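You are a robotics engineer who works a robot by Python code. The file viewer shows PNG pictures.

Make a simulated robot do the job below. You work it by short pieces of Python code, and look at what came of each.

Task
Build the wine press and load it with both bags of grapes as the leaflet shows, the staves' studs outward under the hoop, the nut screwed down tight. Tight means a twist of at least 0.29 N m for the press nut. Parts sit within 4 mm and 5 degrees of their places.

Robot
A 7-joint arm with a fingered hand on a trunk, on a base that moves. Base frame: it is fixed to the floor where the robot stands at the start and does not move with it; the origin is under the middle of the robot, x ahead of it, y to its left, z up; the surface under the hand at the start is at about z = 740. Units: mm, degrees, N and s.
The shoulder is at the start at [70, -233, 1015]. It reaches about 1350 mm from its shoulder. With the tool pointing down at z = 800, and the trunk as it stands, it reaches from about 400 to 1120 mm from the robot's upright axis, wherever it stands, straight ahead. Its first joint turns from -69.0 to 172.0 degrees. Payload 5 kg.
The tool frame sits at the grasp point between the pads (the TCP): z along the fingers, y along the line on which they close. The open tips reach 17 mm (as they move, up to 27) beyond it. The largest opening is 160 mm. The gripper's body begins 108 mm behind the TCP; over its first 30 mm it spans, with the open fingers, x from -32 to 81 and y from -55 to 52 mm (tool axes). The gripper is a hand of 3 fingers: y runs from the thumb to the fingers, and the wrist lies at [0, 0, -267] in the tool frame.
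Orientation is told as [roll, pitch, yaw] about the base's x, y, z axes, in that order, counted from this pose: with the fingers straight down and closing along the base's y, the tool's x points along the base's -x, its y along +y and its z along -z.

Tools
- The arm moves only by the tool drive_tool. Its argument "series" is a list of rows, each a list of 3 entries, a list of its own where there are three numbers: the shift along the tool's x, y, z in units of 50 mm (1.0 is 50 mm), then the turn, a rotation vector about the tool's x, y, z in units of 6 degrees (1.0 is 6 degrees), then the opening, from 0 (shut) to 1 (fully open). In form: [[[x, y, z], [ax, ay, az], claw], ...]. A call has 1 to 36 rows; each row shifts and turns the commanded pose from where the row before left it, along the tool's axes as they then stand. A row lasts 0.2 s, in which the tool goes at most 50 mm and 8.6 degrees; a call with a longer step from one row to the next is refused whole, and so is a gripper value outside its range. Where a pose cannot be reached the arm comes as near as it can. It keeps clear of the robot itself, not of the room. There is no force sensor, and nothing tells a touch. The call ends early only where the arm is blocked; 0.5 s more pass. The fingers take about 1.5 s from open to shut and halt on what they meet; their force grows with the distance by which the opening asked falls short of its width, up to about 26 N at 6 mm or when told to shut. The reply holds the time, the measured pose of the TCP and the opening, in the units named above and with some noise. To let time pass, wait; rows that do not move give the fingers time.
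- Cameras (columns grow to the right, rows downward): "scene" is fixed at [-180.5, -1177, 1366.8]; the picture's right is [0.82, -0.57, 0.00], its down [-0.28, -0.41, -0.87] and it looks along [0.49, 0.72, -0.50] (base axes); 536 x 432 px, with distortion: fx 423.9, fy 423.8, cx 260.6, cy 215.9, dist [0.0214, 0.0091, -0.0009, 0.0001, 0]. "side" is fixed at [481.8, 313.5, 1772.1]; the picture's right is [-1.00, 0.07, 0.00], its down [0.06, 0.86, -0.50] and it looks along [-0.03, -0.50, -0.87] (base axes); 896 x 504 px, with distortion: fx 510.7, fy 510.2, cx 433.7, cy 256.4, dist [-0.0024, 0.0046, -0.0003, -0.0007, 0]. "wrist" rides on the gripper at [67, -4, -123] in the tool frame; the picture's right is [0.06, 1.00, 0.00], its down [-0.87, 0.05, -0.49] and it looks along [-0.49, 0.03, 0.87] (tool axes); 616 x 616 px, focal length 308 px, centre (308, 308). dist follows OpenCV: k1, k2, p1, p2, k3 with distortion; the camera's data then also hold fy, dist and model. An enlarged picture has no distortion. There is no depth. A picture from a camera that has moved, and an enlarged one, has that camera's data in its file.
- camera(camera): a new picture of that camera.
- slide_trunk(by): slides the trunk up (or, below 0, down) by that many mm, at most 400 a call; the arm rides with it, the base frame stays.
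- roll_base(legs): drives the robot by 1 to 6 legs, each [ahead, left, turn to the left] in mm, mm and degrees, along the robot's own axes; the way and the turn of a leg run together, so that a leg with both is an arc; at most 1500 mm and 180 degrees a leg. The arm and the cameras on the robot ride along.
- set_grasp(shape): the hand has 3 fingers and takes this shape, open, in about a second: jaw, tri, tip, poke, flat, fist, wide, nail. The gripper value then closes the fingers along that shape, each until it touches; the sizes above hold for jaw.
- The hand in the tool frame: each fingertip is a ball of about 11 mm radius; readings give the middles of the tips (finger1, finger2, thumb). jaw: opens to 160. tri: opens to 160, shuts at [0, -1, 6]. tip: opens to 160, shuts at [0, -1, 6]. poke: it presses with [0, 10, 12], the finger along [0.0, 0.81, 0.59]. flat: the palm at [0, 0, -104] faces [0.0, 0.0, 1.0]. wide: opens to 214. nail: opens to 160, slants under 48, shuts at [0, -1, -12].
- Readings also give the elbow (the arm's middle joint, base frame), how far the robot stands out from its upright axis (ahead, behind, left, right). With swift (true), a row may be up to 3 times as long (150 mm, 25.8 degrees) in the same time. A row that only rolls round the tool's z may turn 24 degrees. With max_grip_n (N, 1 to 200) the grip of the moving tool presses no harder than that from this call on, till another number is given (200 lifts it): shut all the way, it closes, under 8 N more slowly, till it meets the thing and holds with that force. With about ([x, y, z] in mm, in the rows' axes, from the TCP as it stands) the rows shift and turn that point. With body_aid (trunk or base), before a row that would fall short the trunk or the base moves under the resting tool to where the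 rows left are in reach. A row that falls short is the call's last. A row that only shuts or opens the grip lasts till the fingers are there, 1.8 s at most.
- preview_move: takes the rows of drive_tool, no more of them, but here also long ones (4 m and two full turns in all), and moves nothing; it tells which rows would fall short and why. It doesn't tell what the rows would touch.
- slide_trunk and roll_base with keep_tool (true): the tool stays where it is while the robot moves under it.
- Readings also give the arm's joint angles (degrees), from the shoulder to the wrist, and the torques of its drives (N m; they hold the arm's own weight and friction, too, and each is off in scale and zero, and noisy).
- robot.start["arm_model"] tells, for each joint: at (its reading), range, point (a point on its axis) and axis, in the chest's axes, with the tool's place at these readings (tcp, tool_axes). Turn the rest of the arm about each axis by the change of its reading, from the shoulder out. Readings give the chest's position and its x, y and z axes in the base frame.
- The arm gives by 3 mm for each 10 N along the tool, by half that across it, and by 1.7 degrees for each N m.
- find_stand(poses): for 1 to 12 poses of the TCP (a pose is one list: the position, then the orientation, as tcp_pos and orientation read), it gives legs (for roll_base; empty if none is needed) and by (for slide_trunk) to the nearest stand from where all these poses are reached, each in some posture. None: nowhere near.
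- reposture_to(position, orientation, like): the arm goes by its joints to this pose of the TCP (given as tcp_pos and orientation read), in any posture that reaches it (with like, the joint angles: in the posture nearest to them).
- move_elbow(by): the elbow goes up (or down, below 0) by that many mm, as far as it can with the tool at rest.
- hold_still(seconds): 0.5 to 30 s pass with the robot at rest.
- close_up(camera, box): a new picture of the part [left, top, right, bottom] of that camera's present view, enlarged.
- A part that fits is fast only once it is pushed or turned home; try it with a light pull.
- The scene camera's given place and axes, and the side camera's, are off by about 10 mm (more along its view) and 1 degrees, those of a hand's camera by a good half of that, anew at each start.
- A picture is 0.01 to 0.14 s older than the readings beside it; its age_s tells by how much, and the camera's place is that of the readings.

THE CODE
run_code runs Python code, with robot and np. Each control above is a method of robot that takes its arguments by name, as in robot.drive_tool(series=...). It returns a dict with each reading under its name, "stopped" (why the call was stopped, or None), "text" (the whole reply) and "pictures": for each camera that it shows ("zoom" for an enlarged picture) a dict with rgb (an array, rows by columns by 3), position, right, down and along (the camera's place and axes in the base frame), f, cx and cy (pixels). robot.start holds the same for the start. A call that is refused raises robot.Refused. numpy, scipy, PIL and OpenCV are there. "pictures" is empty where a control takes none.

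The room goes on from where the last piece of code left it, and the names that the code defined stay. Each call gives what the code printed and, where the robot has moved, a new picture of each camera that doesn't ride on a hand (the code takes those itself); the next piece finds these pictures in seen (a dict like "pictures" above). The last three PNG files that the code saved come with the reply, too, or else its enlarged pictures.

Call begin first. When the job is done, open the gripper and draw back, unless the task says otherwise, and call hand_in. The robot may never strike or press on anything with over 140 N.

Request:
begin()

```text
The code runs in /workdir/runs/start0.
t: 0.0
tcp_pos: [525.0, -606.0, 1173.7]
orientation: [0.1, -0.4, 0.0]
opening: 159.9
shape: jaw
fingertips: [[15.0, 90.1, 7.7], [-15.3, 89.3, 7.2], [0.4, -92.0, 4.9]]
joint angles: [3.3, 146.9, 0.8, 98.1, -83.8, 56.7, 10.3]
joint torques: [18.45, 26.54, 8.86, -15.12, 0.26, -0.03, 0.48]
elbow: [79.8, -540.1, 1487.0]
trunk travel left (down, up): [-405.0, 535.0]
robot x, y, heading: [-3.0, 1.3, -0.1]
stands out: [570.0, 280.0, 280.0, 712.0]
chest position: [2.0, -4.9, 1013.2]
chest axes: [[1.0, 0.0, -0.002], [0.0, 1.0, 0.0049], [0.002, -0.0049, 1.0]]
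at 0 s; pictures: scene, side
```

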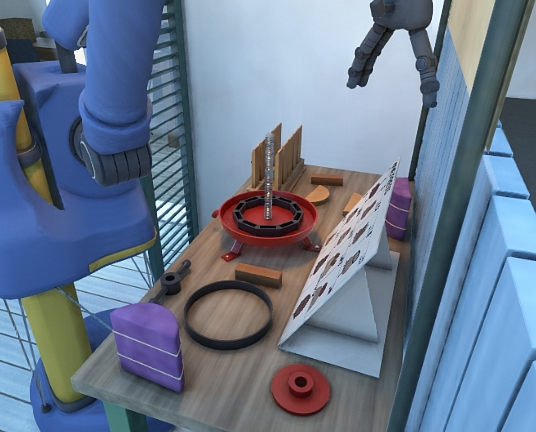

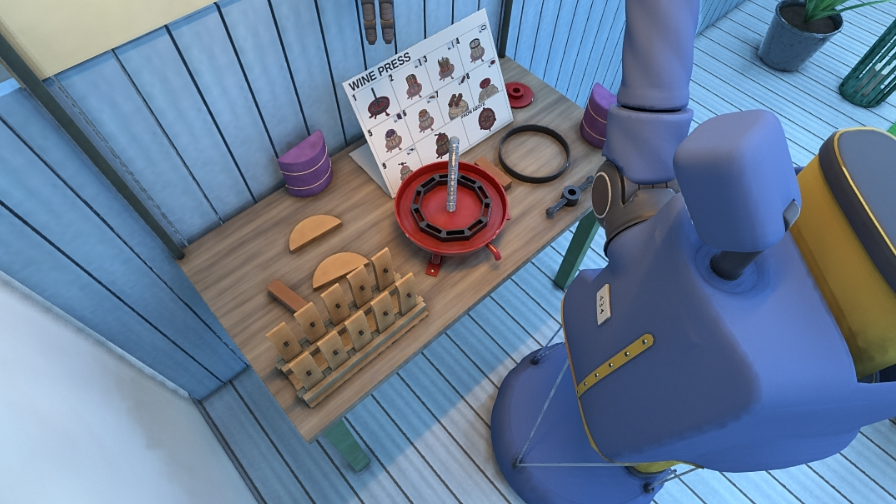

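```python
from PIL import Image
print(robot.start.keys())
print(robot.start['text'])
print(robot.start['arm_model'])
r=robot.close_up(camera='side',box=[335,0,525,200])
print(r['text'])
print({k:(v if k!='rgb' else v.shape) for k,v in r['pictures']['zoom'].items()})
Image.fromarray(r['pictures']['zoom']['rgb']).save('a.png')
r=robot.camera(camera='wrist')
print({k:(v if k!='rgb' else v.shape) for k,v in r['pictures']['wrist'].items()})
Image.fromarray(r['pictures']['wrist']['rgb']).save('b.png')
```

```text
dict_keys(['stopped', 'text', 't', 'tcp_pos', 'orientation', 'opening', 'shape', 'fingertips', 'joint angles', 'joint torques', 'elbow', 'trunk travel left (down, up)', 'robot x, y, heading', 'stands out', 'chest position', 'chest axes', 'pictures', 'arm_model'])
t: 0.0
tcp_pos: [525.0, -606.0, 1173.7]
orientation: [0.1, -0.4, 0.0]
opening: 159.9
shape: jaw
fingertips: [[15.0, 90.1, 7.7], [-15.3, 89.3, 7.2], [0.4, -92.0, 4.9]]
joint angles: [3.3, 146.9, 0.8, 98.1, -83.8, 56.7, 10.3]
joint torques: [18.45, 26.54, 8.86, -15.12, 0.26, -0.03, 0.48]
elbow: [79.8, -540.1, 1487.0]
trunk travel left (down, up): [-405.0, 535.0]
robot x, y, heading: [-3.0, 1.3, -0.1]
stands out: [570.0, 280.0, 280.0, 712.0]
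chest position: [2.0, -4.9, 1013.2]
chest axes: [[1.0, 0.0, -0.002], [0.0, 1.0, 0.0049], [0.002, -0.0049, 1.0]]
{'at': [3.32, 146.94, 0.84, 98.09, -83.76, 56.65, 10.34], 'range': [[-66.0, 170.0], [-23.0, 147.0], [-147.0, 147.0], [2.0, 144.0], [-84.0, 84.0], [-115.0, 115.0], [-172.0, 172.0]], 'point': [[67.9, -140.3, 1.4], [67.9, -228.2, 1.8], [59.5, -319.4, 143.2], [77.3, -531.8, 475.7], [502.7, -514.3, 485.8], [517.3, -592.1, 434.7], [517.8, -592.6, 379.7]], 'axis': [[0.0, -1.0, 0.0049], [-0.9982, -0.0003, -0.0599], [-0.0503, -0.5413, 0.8393], [-0.0473, 0.8407, 0.5394], [0.0907, -0.5342, 0.8405], [0.9837, 0.1795, 0.0079], [0.0095, -0.0079, -0.9999]], 'slides': [False, False, False, False, False, False, False], 'tcp': [519.8, -594.2, 168.0], 'tool_axes': [[-1.0, 0.0, -0.0095], [0.0001, 1.0, -0.0079], [0.0095, -0.0079, -0.9999]]}
2.53 times; it has an f, cx and cy of its own
{'position': array([ 481.8,  313.5, 1772.1]), 'right': array([-0.9976,  0.0694,  0.    ]), 'down': array([ 0.06  ,  0.8631, -0.5015]), 'along': array([-0.0348, -0.5003, -0.8652]), 'f': 1289.9, 'cx': 457.1, 'cy': 648.1, 'age_s': 0.021, 'rgb': (506, 896, 3)}
{'position': array([ 458.6, -609.3, 1294.9]), 'right': array([-0.0614,  0.9981,  0.0018]), 'down': array([0.8665, 0.0525, 0.4965]), 'along': array([ 0.4955,  0.0321, -0.8681]), 'f': 308.4, 'cx': 308.0, 'cy': 308.0, 'age_s': 0.032, 'rgb': (616, 616, 3)}
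at 0 s; pictures: a.png, b.png
```

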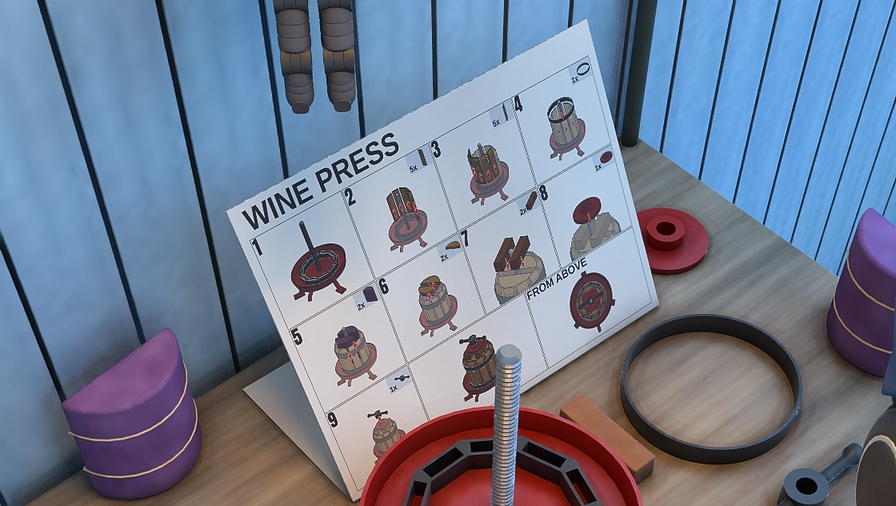

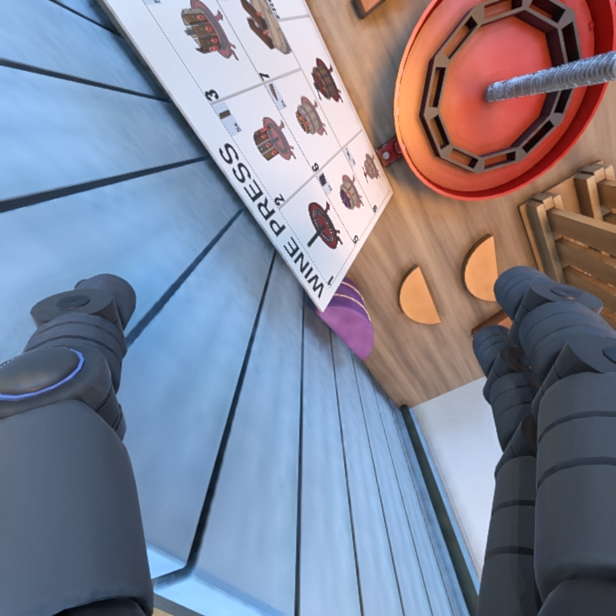

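```python
def cu(cam,box,name):
    r=robot.close_up(camera=cam,box=box)
    p=r['pictures']['zoom']
    Image.fromarray(p['rgb']).save(name)
    return p
p=cu('side',[350,55,450,139],'a.png')
p=cu('side',[425,20,525,104],'b.png')
p=cu('side',[420,75,520,159],'c.png')
```

```text
at 0 s; pictures: a.png, b.png, c.png
```

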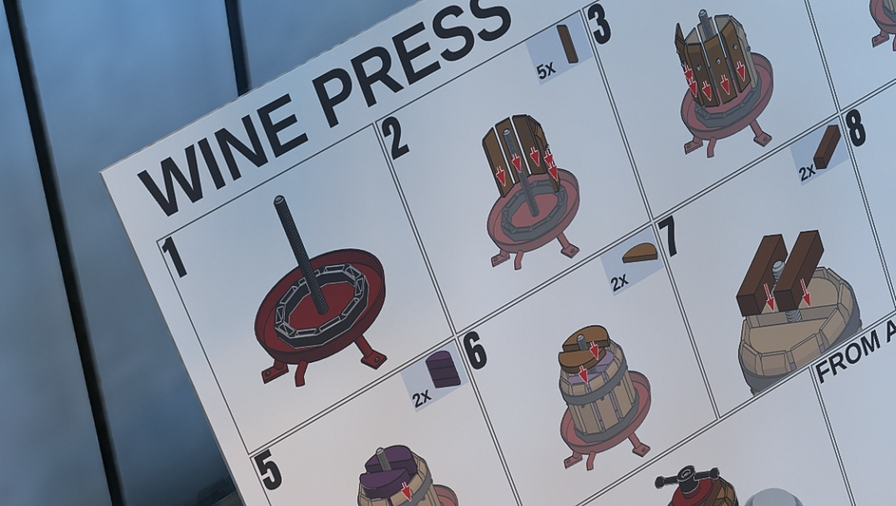

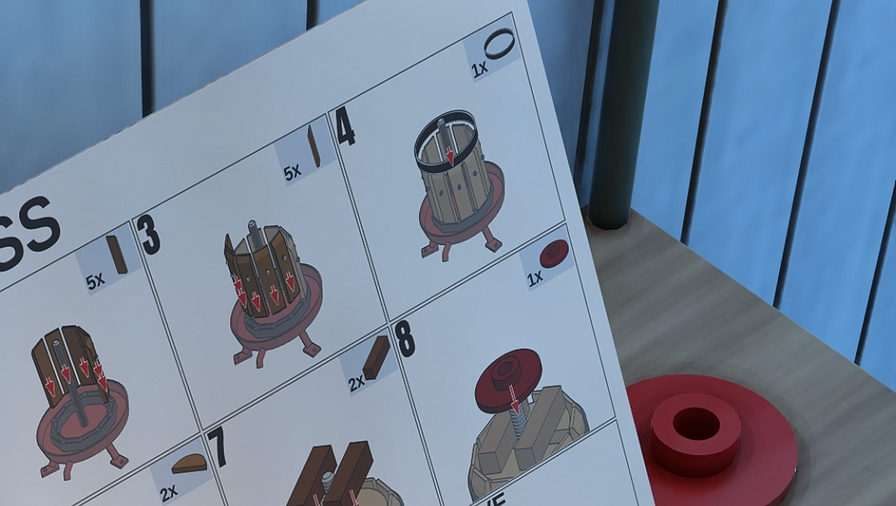

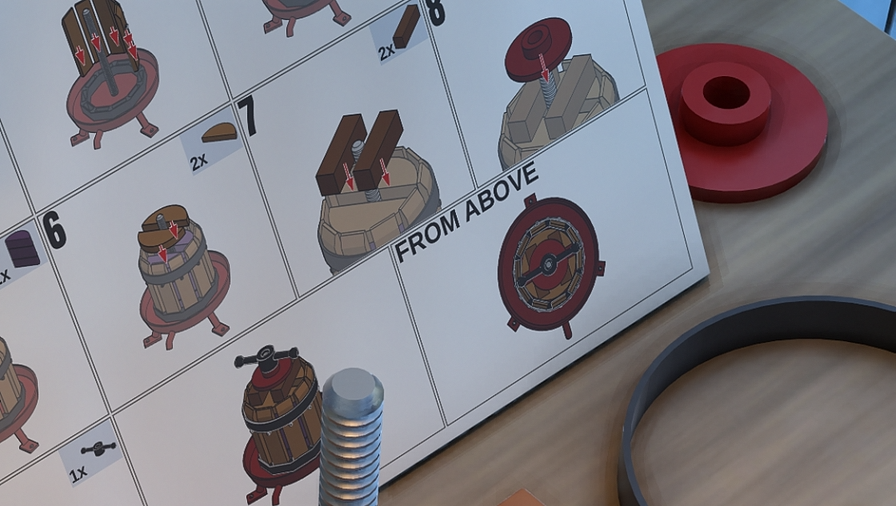

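```python
p=cu('side',[245,235,445,415],'a.png')
p=cu('side',[380,130,530,280],'b.png')
p=cu('side',[470,70,640,230],'c.png')
```

```text
at 0 s; pictures: a.png, b.png, c.png
```

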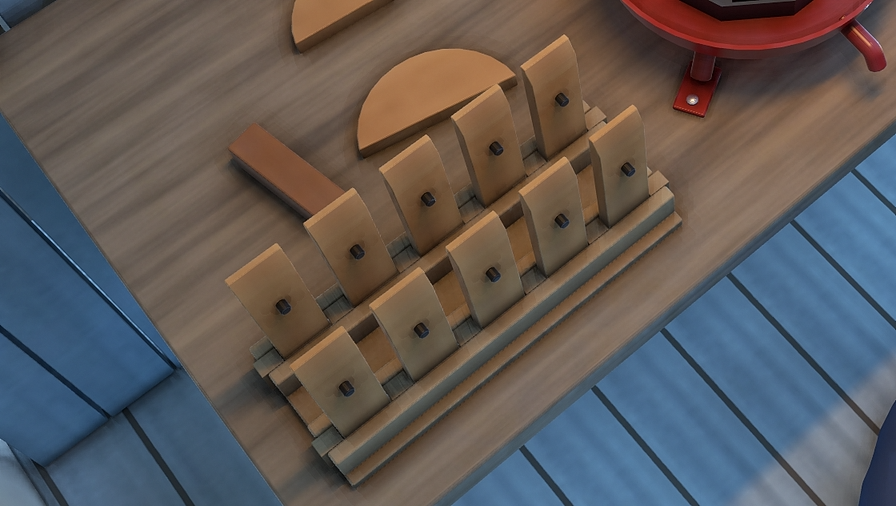

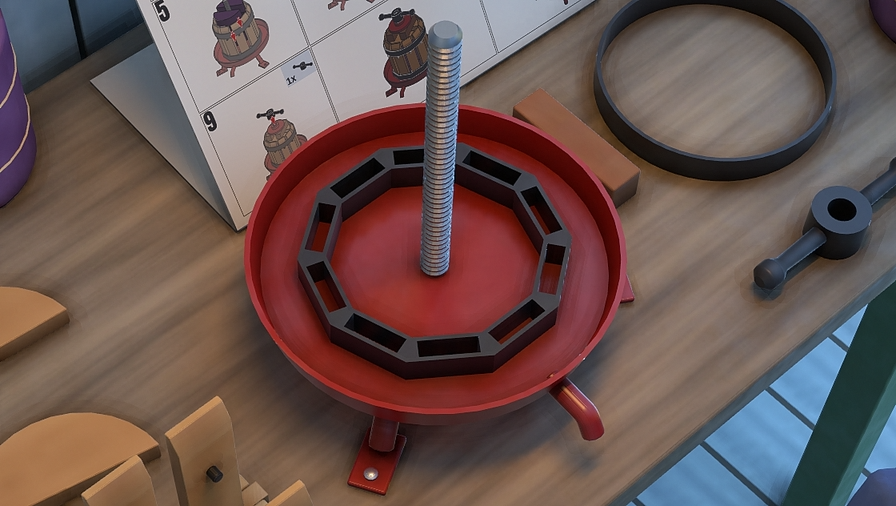

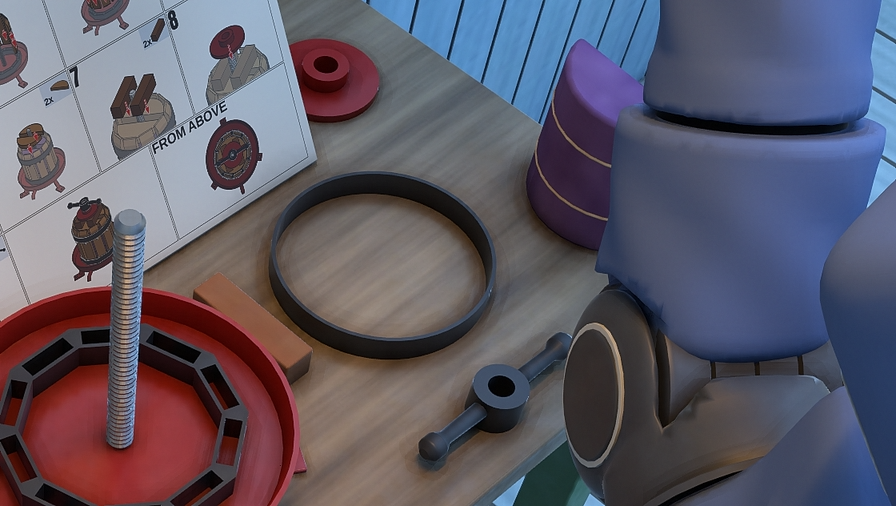

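```python
p=cu('scene',[200,110,370,270],'a.png')
p=cu('scene',[90,240,350,430],'b.png')
p=cu('side',[265,110,405,290],'c.png')
```

```text
at 0 s; pictures: a.png, b.png, c.png
```

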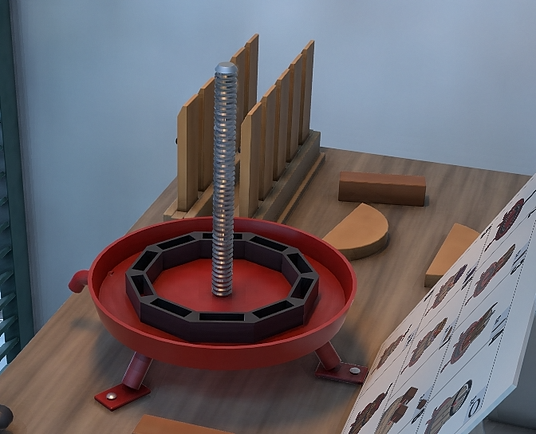

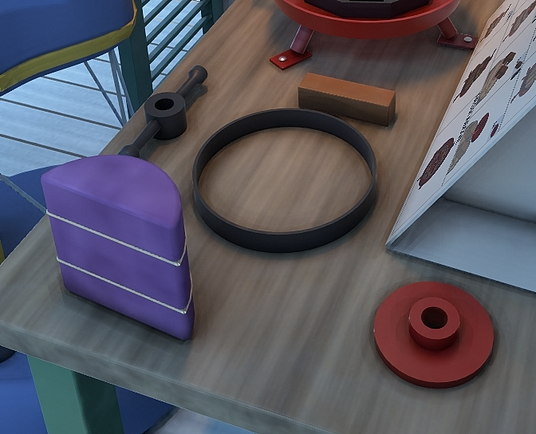

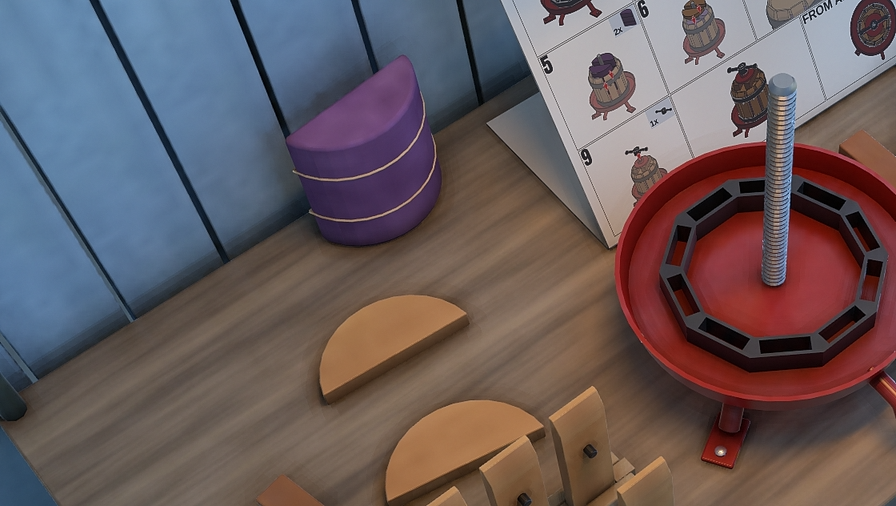

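```python
import time, cv2
from scipy.spatial.transform import Rotation as Rot
np.set_printoptions(precision=2,suppress=True,linewidth=150)
R0=np.diag([-1.,1,-1])
def o2R(o): return Rot.from_euler('xyz',o,degrees=True).as_matrix()@R0
def R2o(R): return Rot.from_matrix(R@R0.T).as_euler('xyz',degrees=True)
def camM(p): return np.array([p['right'],p['down'],p['along']]).T
def Kof(p): return np.array([[p['f'],0,p['cx']],[0,p.get('fy',p['f']),p['cy']],[0,0,1.]])
def ray(p,u,v):
    if 'dist' in p and p['dist'] is not None:
        x=cv2.undistortPoints(np.array([[[u,v]]],float),Kof(p),np.array(p['dist'],float))[0,0]
    else: x=[(u-p['cx'])/p['f'],(v-p['cy'])/p.get('fy',p['f'])]
    d=camM(p)@np.array([x[0],x[1],1.]); return np.array(p['position'],float),d/np.linalg.norm(d)
def onz(p,u,v,z):
    o,d=ray(p,u,v); return o+d*(z-o[2])/d[2]
def proj(p,X):
    X=np.atleast_2d(np.array(X,float))
    c=(X-p['position'])@np.linalg.inv(camM(p)).T
    if 'dist' in p and p['dist'] is not None:
        return cv2.projectPoints(c,np.zeros(3),np.zeros(3),Kof(p),np.array(p['dist'],float))[0][:,0]
    return np.c_[p['cx']+p['f']*c[:,0]/c[:,2],p['cy']+p.get('fy',p['f'])*c[:,1]/c[:,2]]
def tri(*obs):
    A=np.zeros((3,3));b=np.zeros(3);rs=[ray(*o) for o in obs]
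    for o,d in rs:
        M=np.eye(3)-np.outer(d,d);A+=M;b+=M@o
    X=np.linalg.solve(A,b)
    return X,[round(float(np.linalg.norm(np.cross(X-o,d))),1) for o,d in rs]
S0=robot.start['pictures']['side'];C0=robot.start['pictures']['scene']
print({k:v for k,v in S0.items() if k!='rgb'})
print('spindle top',tri((S0,454.5,140.5),(C0,270.5,135)))
print('spindle bot',tri((S0,451.3,210),(C0,268.5,218)))
print('plate',tri((S0,518,90.5),(C0,300.5,381)))
print('nut',tri((S0,571.5,192),(C0,170.5,278)))
for n,u,v in [('tablecorner',308,440),('tc2',181,261),('tc3',505,58),('hoop',534,153),('bagA',307,182),('half1',315,232),('half2',340,270),('block1',288,297),('rackcorner',311,407),('rackc2',428,315),('leafletL',393,197),('leafletR',513,122)]:
    print(n,onz(S0,u,v,740))
for n,u,v in [('tablecorner',72,375),('bagB',150,380),('hoop',228,320),('plate',301,392),('leaflet',278,348),('leaflet back',379,377),('block',258,282)]:
    print(n,onz(C0,u,v,740))
print('leaflet top L',tri((S0,343,83),(C0,400,158)))
```

```text
{'position': array([ 481.8,  313.5, 1772.1]), 'right': array([-1.  ,  0.07,  0.  ]), 'down': array([ 0.06,  0.86, -0.5 ]), 'along': array([-0.03, -0.5 , -0.87]), 'f': 510.7, 'cx': 433.7, 'cy': 256.4, 'fy': 510.2, 'dist': array([-0.,  0., -0., -0.,  0.]), 'model': 'radial', 'age_s': 0.021}
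spindle top (array([ 396.35, -376.22, 1027.89]), [3.6, 3.6])
spindle bot (array([ 395.27, -374.35,  796.48]), [2.8, 2.8])
plate (array([ 161.94, -804.93,  750.8 ]), [1.4, 1.4])
nut (array([  88.77, -427.54,  765.11]), [1.6, 1.6])
tablecorner [711.02 109.51 740.  ]
tc2 [1026.49 -311.6   740.  ]
tc3 [ 177.54 -959.01  740.  ]
hoop [ 153.32 -580.82  740.  ]
bagA [ 747.38 -524.73  740.  ]
half1 [ 719.95 -370.71  740.  ]
half2 [ 657.75 -262.15  740.  ]
block1 [ 771.98 -201.23  740.  ]
rackcorner [708.45  46.49 740.  ]
rackc2 [ 463.03 -136.03  740.  ]
leafletL [ 530.02 -462.08  740.  ]
leafletR [ 192.31 -695.84  740.  ]
tablecorner [-161.74 -554.3   740.  ]
bagB [ -51.66 -644.48  740.  ]
hoop [ 138.69 -594.12  740.  ]
plate [ 152.86 -816.02  740.  ]
leaflet [ 179.11 -714.37  740.  ]
leaflet back [ 287.65 -870.41  740.  ]
block [ 260.88 -525.86  740.  ]
leaflet top L (array([ 619.01, -593.28,  990.44]), [0.2, 0.2])
at 0 s; pictures: none, as the robot has not moved
```

```python
AM=robot.start['arm_model']
q_at=np.array(AM['at']);PT=np.array(AM['point']);AX=np.array(AM['axis']);AX/=np.linalg.norm(AX,axis=1)[:,None]
QR=np.array(AM['range'])
def fkc(q):
    R=np.eye(3);t=np.zeros(3);pts=[];axs=[]
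    for i in range(7):
        pts.append(R@PT[i]+t);axs.append(R@AX[i])
        Ri=Rot.from_rotvec(AX[i]*np.radians(q[i]-q_at[i])).as_matrix()
        t=t+R@(PT[i]-Ri@PT[i]);R=R@Ri
    return R@np.array(AM['tcp'])+t,R@np.array(AM['tool_axes']).T,np.array(pts),np.array(axs)
p,R,pts,axs=fkc(np.zeros(7))
print(p,R,pts,axs,sep='\n')
U=np.array([np.cos(np.radians(37.2)),np.sin(np.radians(37.2)),0]);V=np.array([U[1],-U[0],0]);Z=np.array([0,0,1.])
PC=np.array([396,-375,0.])
poses=[[396,-375,950,0,0,y] for y in range(-180,180,36)]
for ps in poses:
    print(ps,robot.find_stand(poses=[ps])['text'])
print(robot.find_stand(poses=poses)['text'])
```

```text
[   70.63  -234.84 -1344.95]
[[ 0.  1.  0.]
 [ 1. -0. -0.]
 [-0.  0. -1.]]
[[   67.9   -140.3      1.4 ]
 [   67.9   -228.2      1.8 ]
 [   68.29  -229.04  -166.67]
 [  106.7   -230.94  -559.74]
 [   69.82  -233.1   -984.02]
 [   70.08  -233.56 -1078.23]
 [   70.13  -233.8  -1133.24]]
[[ 0.   -1.    0.  ]
 [-1.   -0.   -0.  ]
 [ 0.   -0.01 -1.  ]
 [ 0.   -1.    0.  ]
 [-1.    0.   -0.  ]
 [ 0.   -1.    0.  ]
 [ 0.   -0.   -1.  ]]
[396, -375, 950, 0, 0, -180] legs: []
by: 0.0
[396, -375, 950, 0, 0, -144] legs: [[-75.0, -75.0, 0.0]]
by: 0.0
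[396, -375, 950, 0, 0, -108] legs: []
by: -100.0
[396, -375, 950, 0, 0, -72] legs: []
by: 0.0
[396, -375, 950, 0, 0, -36] legs: []
by: 0.0
[396, -375, 950, 0, 0, 0] legs: []
by: 0.0
[396, -375, 950, 0, 0, 36] legs: []
by: 0.0
[396, -375, 950, 0, 0, 72] legs: []
by: 0.0
[396, -375, 950, 0, 0, 108] legs: []
by: 0.0
[396, -375, 950, 0, 0, 144] legs: []
by: 0.0
legs: [[-75.0, 0.0, 0.0]]
by: -100.0
at 0 s; pictures: scene, side
```

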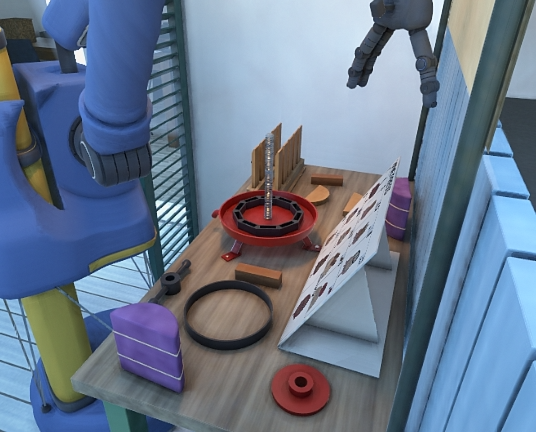

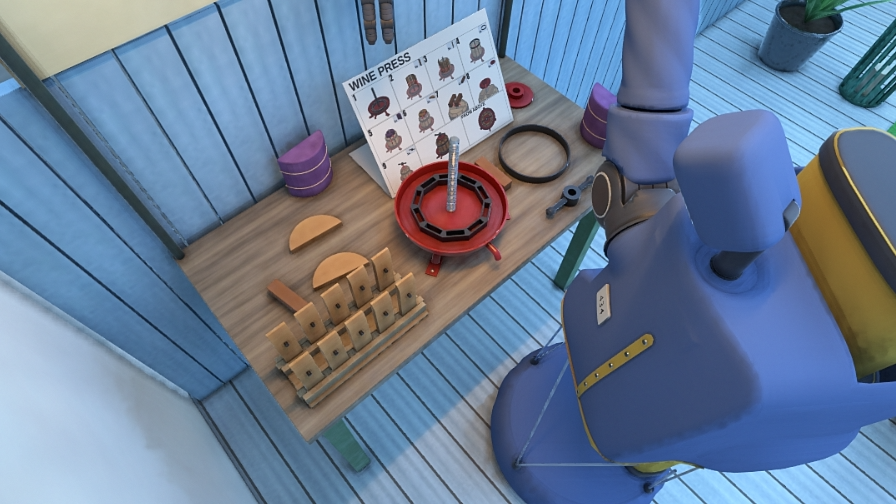

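```python
import pickle,os
from scipy.spatial.transform import Slerp
class St: pass
st=St(); st.p=np.array(robot.start['tcp_pos'],float); st.R=o2R(robot.start['orientation']); st.g=1.0; st.last=robot.start
def upd(r):
    st.last=r; st.mp=np.array(r['tcp_pos'],float); st.mR=o2R(r['orientation']); return r
def resync(r=None):
    r=r or st.last
    st.p=np.array(r['tcp_pos'],float); st.R=o2R(r['orientation'])
def brief(r=None):
    r=r or st.last
    print('t',r['t'],'pos',np.array(r['tcp_pos']),'ori',np.array(r['orientation']),'open',r['opening'],'q',np.array(r['joint angles']),'stopped',r['stopped'])
def mkrows(wps,p0,Rs,g,step=40,astep=7.5):
    rows=[];p=p0.copy();R=Rs.copy()
    for (pt,Rt) in wps:
        pt=np.array(pt,float)
        rv=Rot.from_matrix(R.T@Rt).as_rotvec()
        n=int(max(1,np.ceil(np.linalg.norm(pt-p)/step),np.ceil(np.degrees(np.linalg.norm(rv))/astep)))
        dp=(pt-p)/n
        for i in range(n):
            rows.append([list(map(float,R.T@dp/50)),list(map(float,np.degrees(rv)/n/6)),float(g)])
            p=p+dp;R=R@Rot.from_rotvec(rv/n).as_matrix()
    return rows,p,R
def run_rows(rows,**kw):
    for i in range(0,len(rows),36):
        ch=rows[i:i+36]
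        r=upd(robot.drive_tool(series=ch,**kw))
        for s,a,g in ch:
            st.p=st.p+st.R@(np.array(s)*50); st.R=st.R@Rot.from_rotvec(np.radians(np.array(a)*6)).as_matrix(); st.g=g
        if r['stopped']:
            print('STOPPED:',r['stopped']); print(r['text']); resync(r); raise RuntimeError('stopped')
    return r
def go(p=None,R=None,g=None,step=40,astep=7.5,**kw):
    p=st.p if p is None else p; R=st.R if R is None else R
    if np.shape(R)==(3,): R=o2R(R)
    g=st.g if g is None else g
    rows,_,_=mkrows([(p,R)],st.p,st.R,g,step,astep)
    return run_rows(rows,**kw)
def prev(p,R):
    if np.shape(R)==(3,): R=o2R(R)
    rows,_,_=mkrows([(p,R)],st.p,st.R,st.g,45,8)
    print(robot.preview_move(series=rows[:36])['text'])
PICS={}
def wpic(name,save=None):
    r=upd(robot.camera(camera='wrist')); p=r['pictures']['wrist']; p['tcp']=np.array(r['tcp_pos']);p['ori']=np.array(r['orientation']);p['q']=np.array(r['joint angles']);p['cmd']=(st.p.copy(),st.R.copy())
    PICS[name]=p
    if save: Image.fromarray(p['rgb']).save(save)
    return p
prev([430,-400,1174],[0,0,0])
r=go([430,-400,1174],[0,0,0]); print(r['text'])
p=wpic('w1','a.png')
```

```text
every row is in reach
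fingertips at the last pose, as now bent (base frame): [[414.0, -309.0, 1168.0], [444.0, -309.0, 1168.0], [429.0, -491.0, 1170.0]]
t: 2.5
tcp_pos: [430.3, -398.7, 1176.7]
orientation: [-0.2, 0.0, 0.0]
opening: 160.0
shape: jaw
fingertips: [[15.4, 90.4, 6.0], [-15.3, 90.2, 6.3], [0.4, -92.0, 4.9]]
joint angles: [12.7, 146.9, 19.0, 120.1, -80.1, 63.6, 39.8]
joint torques: [9.95, 18.58, 6.1, -16.75, 0.21, -0.09, 0.5]
elbow: [-0.7, -531.2, 1487.9]
joints allow a turn about the tool's z of: [130.0, -210.0]
trunk travel left (down, up): [-405.0, 535.0]
robot x, y, heading: [-3.0, 1.3, -0.1]
stands out: [491.0, 280.0, 280.0, 632.0]
chest position: [1.2, -4.7, 1013.4]
chest axes: [[1.0, 0.0, -0.0013], [0.0, 1.0, 0.0042], [0.0013, -0.0042, 1.0]]
Traceback (most recent call last):
  File "code7", line 52, in <module>
    p=wpic('w1','a.png')
  File "code7", line 46, in wpic
    r=upd(robot.camera(camera='wrist')); p=r['pictures']['wrist']; p['tcp']=np.array(r['tcp_pos']);p['ori']=np.array(r['orientation']);p['q']=np.array(r['joint angles']);p['cmd']=(st.p.copy(),st.R.copy())
  File "code7", line 7, in upd
    st.last=r; st.mp=np.array(r['tcp_pos'],float); st.mR=o2R(r['orientation']); return r
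                              ~^^^^^^^^^^^
KeyError: 'tcp_pos'
at 2 s; pictures: scene, side
```

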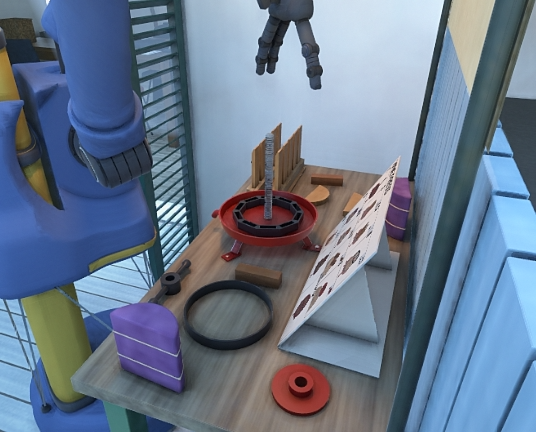

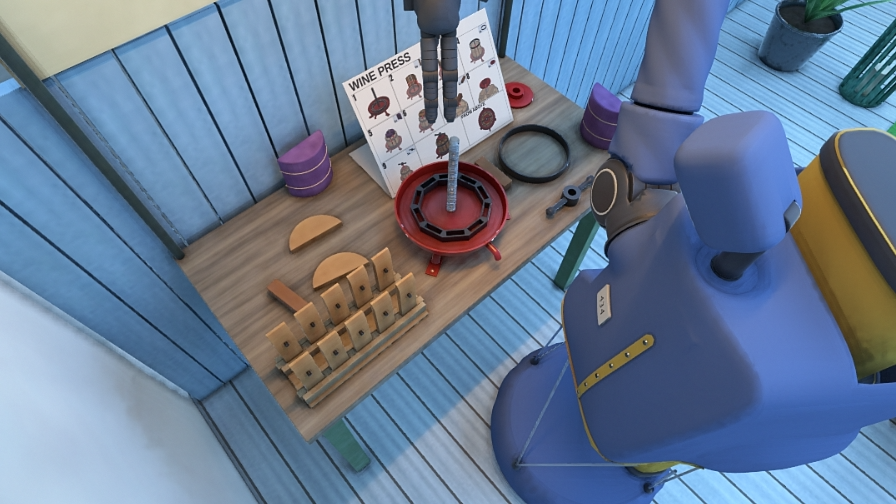

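```python
def wpic(name,save=None):
    r=robot.camera(camera='wrist'); p=r['pictures']['wrist']; L=st.last
    p['tcp']=np.array(L['tcp_pos']);p['ori']=np.array(L['orientation']);p['q']=np.array(L['joint angles']);p['cmd']=(st.p.copy(),st.R.copy())
    PICS[name]=p
    if save: Image.fromarray(p['rgb']).save(save)
    return p
for i in range(5):
    r=upd(robot.hold_still(seconds=0.5)); brief()
    p=wpic('w1','a.png'); print('   ',p['position'],np.round(p['along']*1000,1),np.round(p['right']*1000,1), st.mR.T@(p['position']-st.mp))
print(robot.camera(camera='wrist').keys())
p1=cu('side',[385,0,495,130],'b.png')
p2=cu('scene',[220,0,360,110],'c.png')
```

```text
t 3.0 pos [ 430.4 -398.9 1176.6] ori [-0.2  0.   0. ] open 160.0 q [ 12.7 146.9  19.  120.1 -80.1  63.6  39.8] stopped None
    [ 365.  -400.6 1297.6] [ 489.8   27.1 -871.4] [-61.  998.1  -3.2] [  65.4    -2.12 -120.99]
t 3.5 pos [ 430.4 -398.9 1176.5] ori [-0.2  0.   0. ] open 160.0 q [ 12.7 146.9  19.  120.1 -80.1  63.6  39.8] stopped None
    [ 365.  -400.6 1297.6] [ 489.7   27.1 -871.5] [-61.  998.1  -3.2] [  65.4    -2.12 -121.09]
t 4.0 pos [ 430.4 -398.9 1176.5] ori [-0.2  0.   0. ] open 160.0 q [ 12.7 146.9  19.  120.1 -80.1  63.6  39.8] stopped None
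    [ 365.  -400.6 1297.6] [ 489.7   27.1 -871.5] [-61.  998.1  -3.2] [  65.4    -2.12 -121.09]
t 4.5 pos [ 430.4 -398.9 1176.5] ori [-0.2  0.   0. ] open 160.0 q [ 12.7 146.9  19.  120.1 -80.1  63.6  39.8] stopped None
    [ 365.  -400.6 1297.6] [ 489.7   27.1 -871.5] [-61.  998.1  -3.2] [  65.4    -2.12 -121.09]
t 5.0 pos [ 430.4 -398.9 1176.5] ori [-0.2  0.   0. ] open 160.0 q [ 12.7 146.9  19.  120.1 -80.1  63.6  39.8] stopped None
    [ 365.  -400.6 1297.6] [ 489.8   27.1 -871.4] [-61.  998.1  -3.3] [  65.4    -2.12 -121.09]
dict_keys(['stopped', 'text', 'taken', 'pictures'])
at 5 s; pictures: scene, side, a.png, b.png, c.png
```

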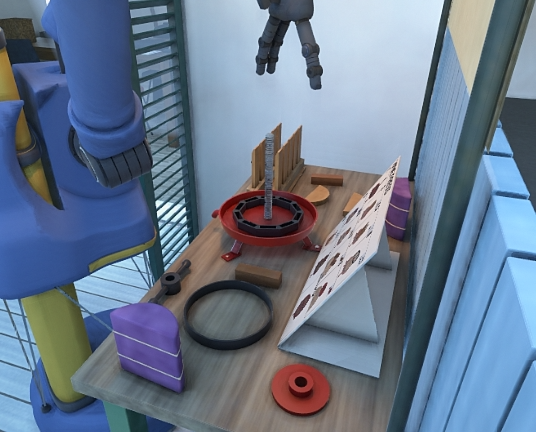

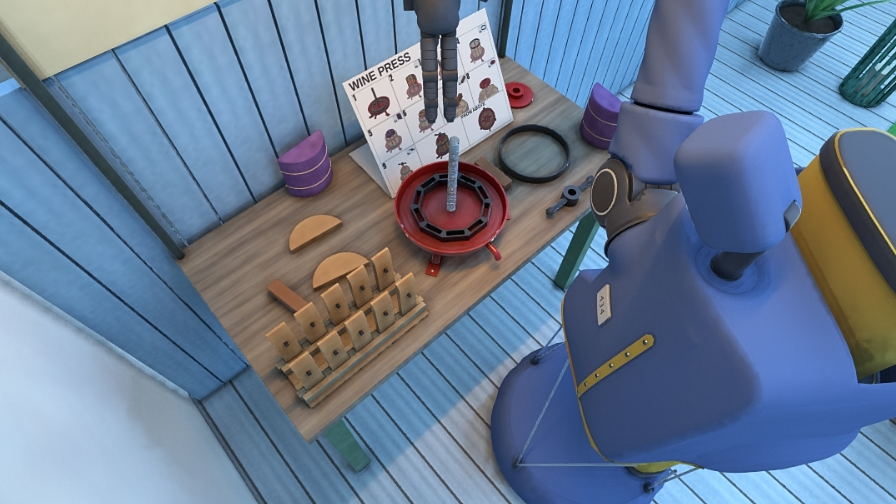

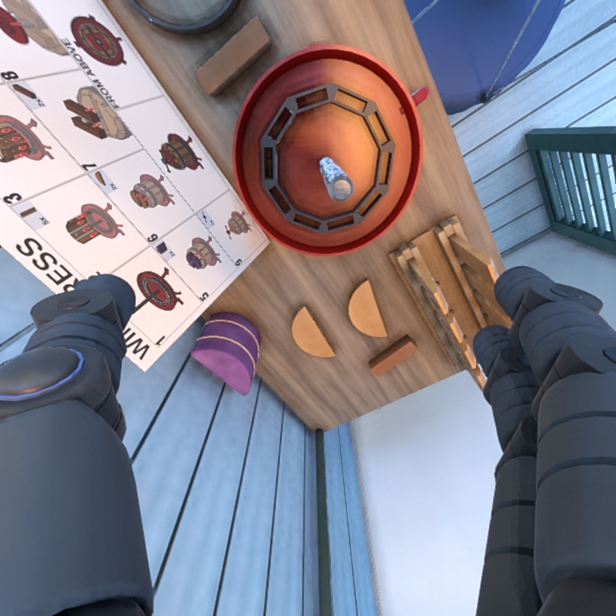

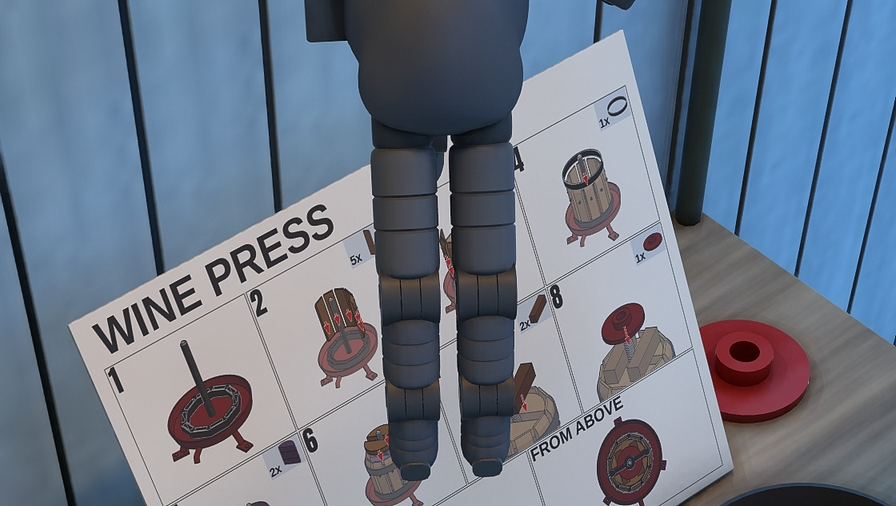

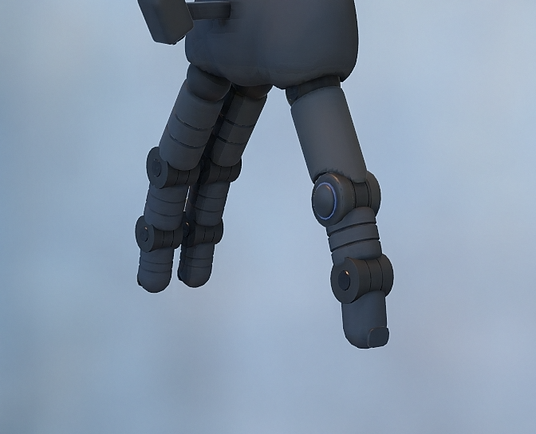

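```python
def setg(shape):
    r=upd(robot.set_grasp(shape=shape)); st.g=1.0; return r
def grip(g,**kw):
    return run_rows([[[0,0,0],[0,0,0],float(g)]],**kw)
go([430,-400,1130],[0,0,52]);brief()
ims=[]
for sh,g in [('jaw',0.25),('jaw',0.06),('tip',0.06),('nail',0.1)]:
    if st.last['shape']!=sh: setg(sh)
    r=grip(g); print(sh,g,r['opening'],r['fingertips'])
    p=cu('scene',[235,0,345,130],'t.png'); ims.append(p['rgb'])
    wpic('h_%s_%s'%(sh,g))
Image.fromarray(np.vstack([np.hstack(ims[:2]),np.hstack(ims[2:])])).save('a.png')
w=[PICS[k]['rgb'] for k in PICS if k.startswith('h_')]
Image.fromarray(np.vstack([np.hstack(w[:2]),np.hstack(w[2:])])).save('b.png')
os.remove('t.png')
```

```text
t 6.8 pos [ 428.2 -398.7 1131.8] ori [ 0.2  0.1 52.1] open 160.0 q [ 13.3 145.4  16.5 125.1 -72.5  60.8  -5.2] stopped None
jaw 0.25 40.6 [[14.8, 30.6, 5.8], [-15.1, 29.7, 6.4], [-0.1, -32.7, 4.1]]
jaw 0.06 10.1 [[14.2, 13.6, 4.2], [-14.7, 12.5, 4.8], [-0.1, -12.8, 3.1]]
tip 0.06 9.6 [[15.0, 13.0, 5.4], [-15.5, 12.9, 5.7], [0.1, -15.3, 4.2]]
nail 0.1 16.8 [[14.8, 18.4, -12.1], [-15.2, 18.0, -12.0], [0.2, -20.5, -12.4]]
at 20 s; pictures: scene, side, a.png, b.png
```

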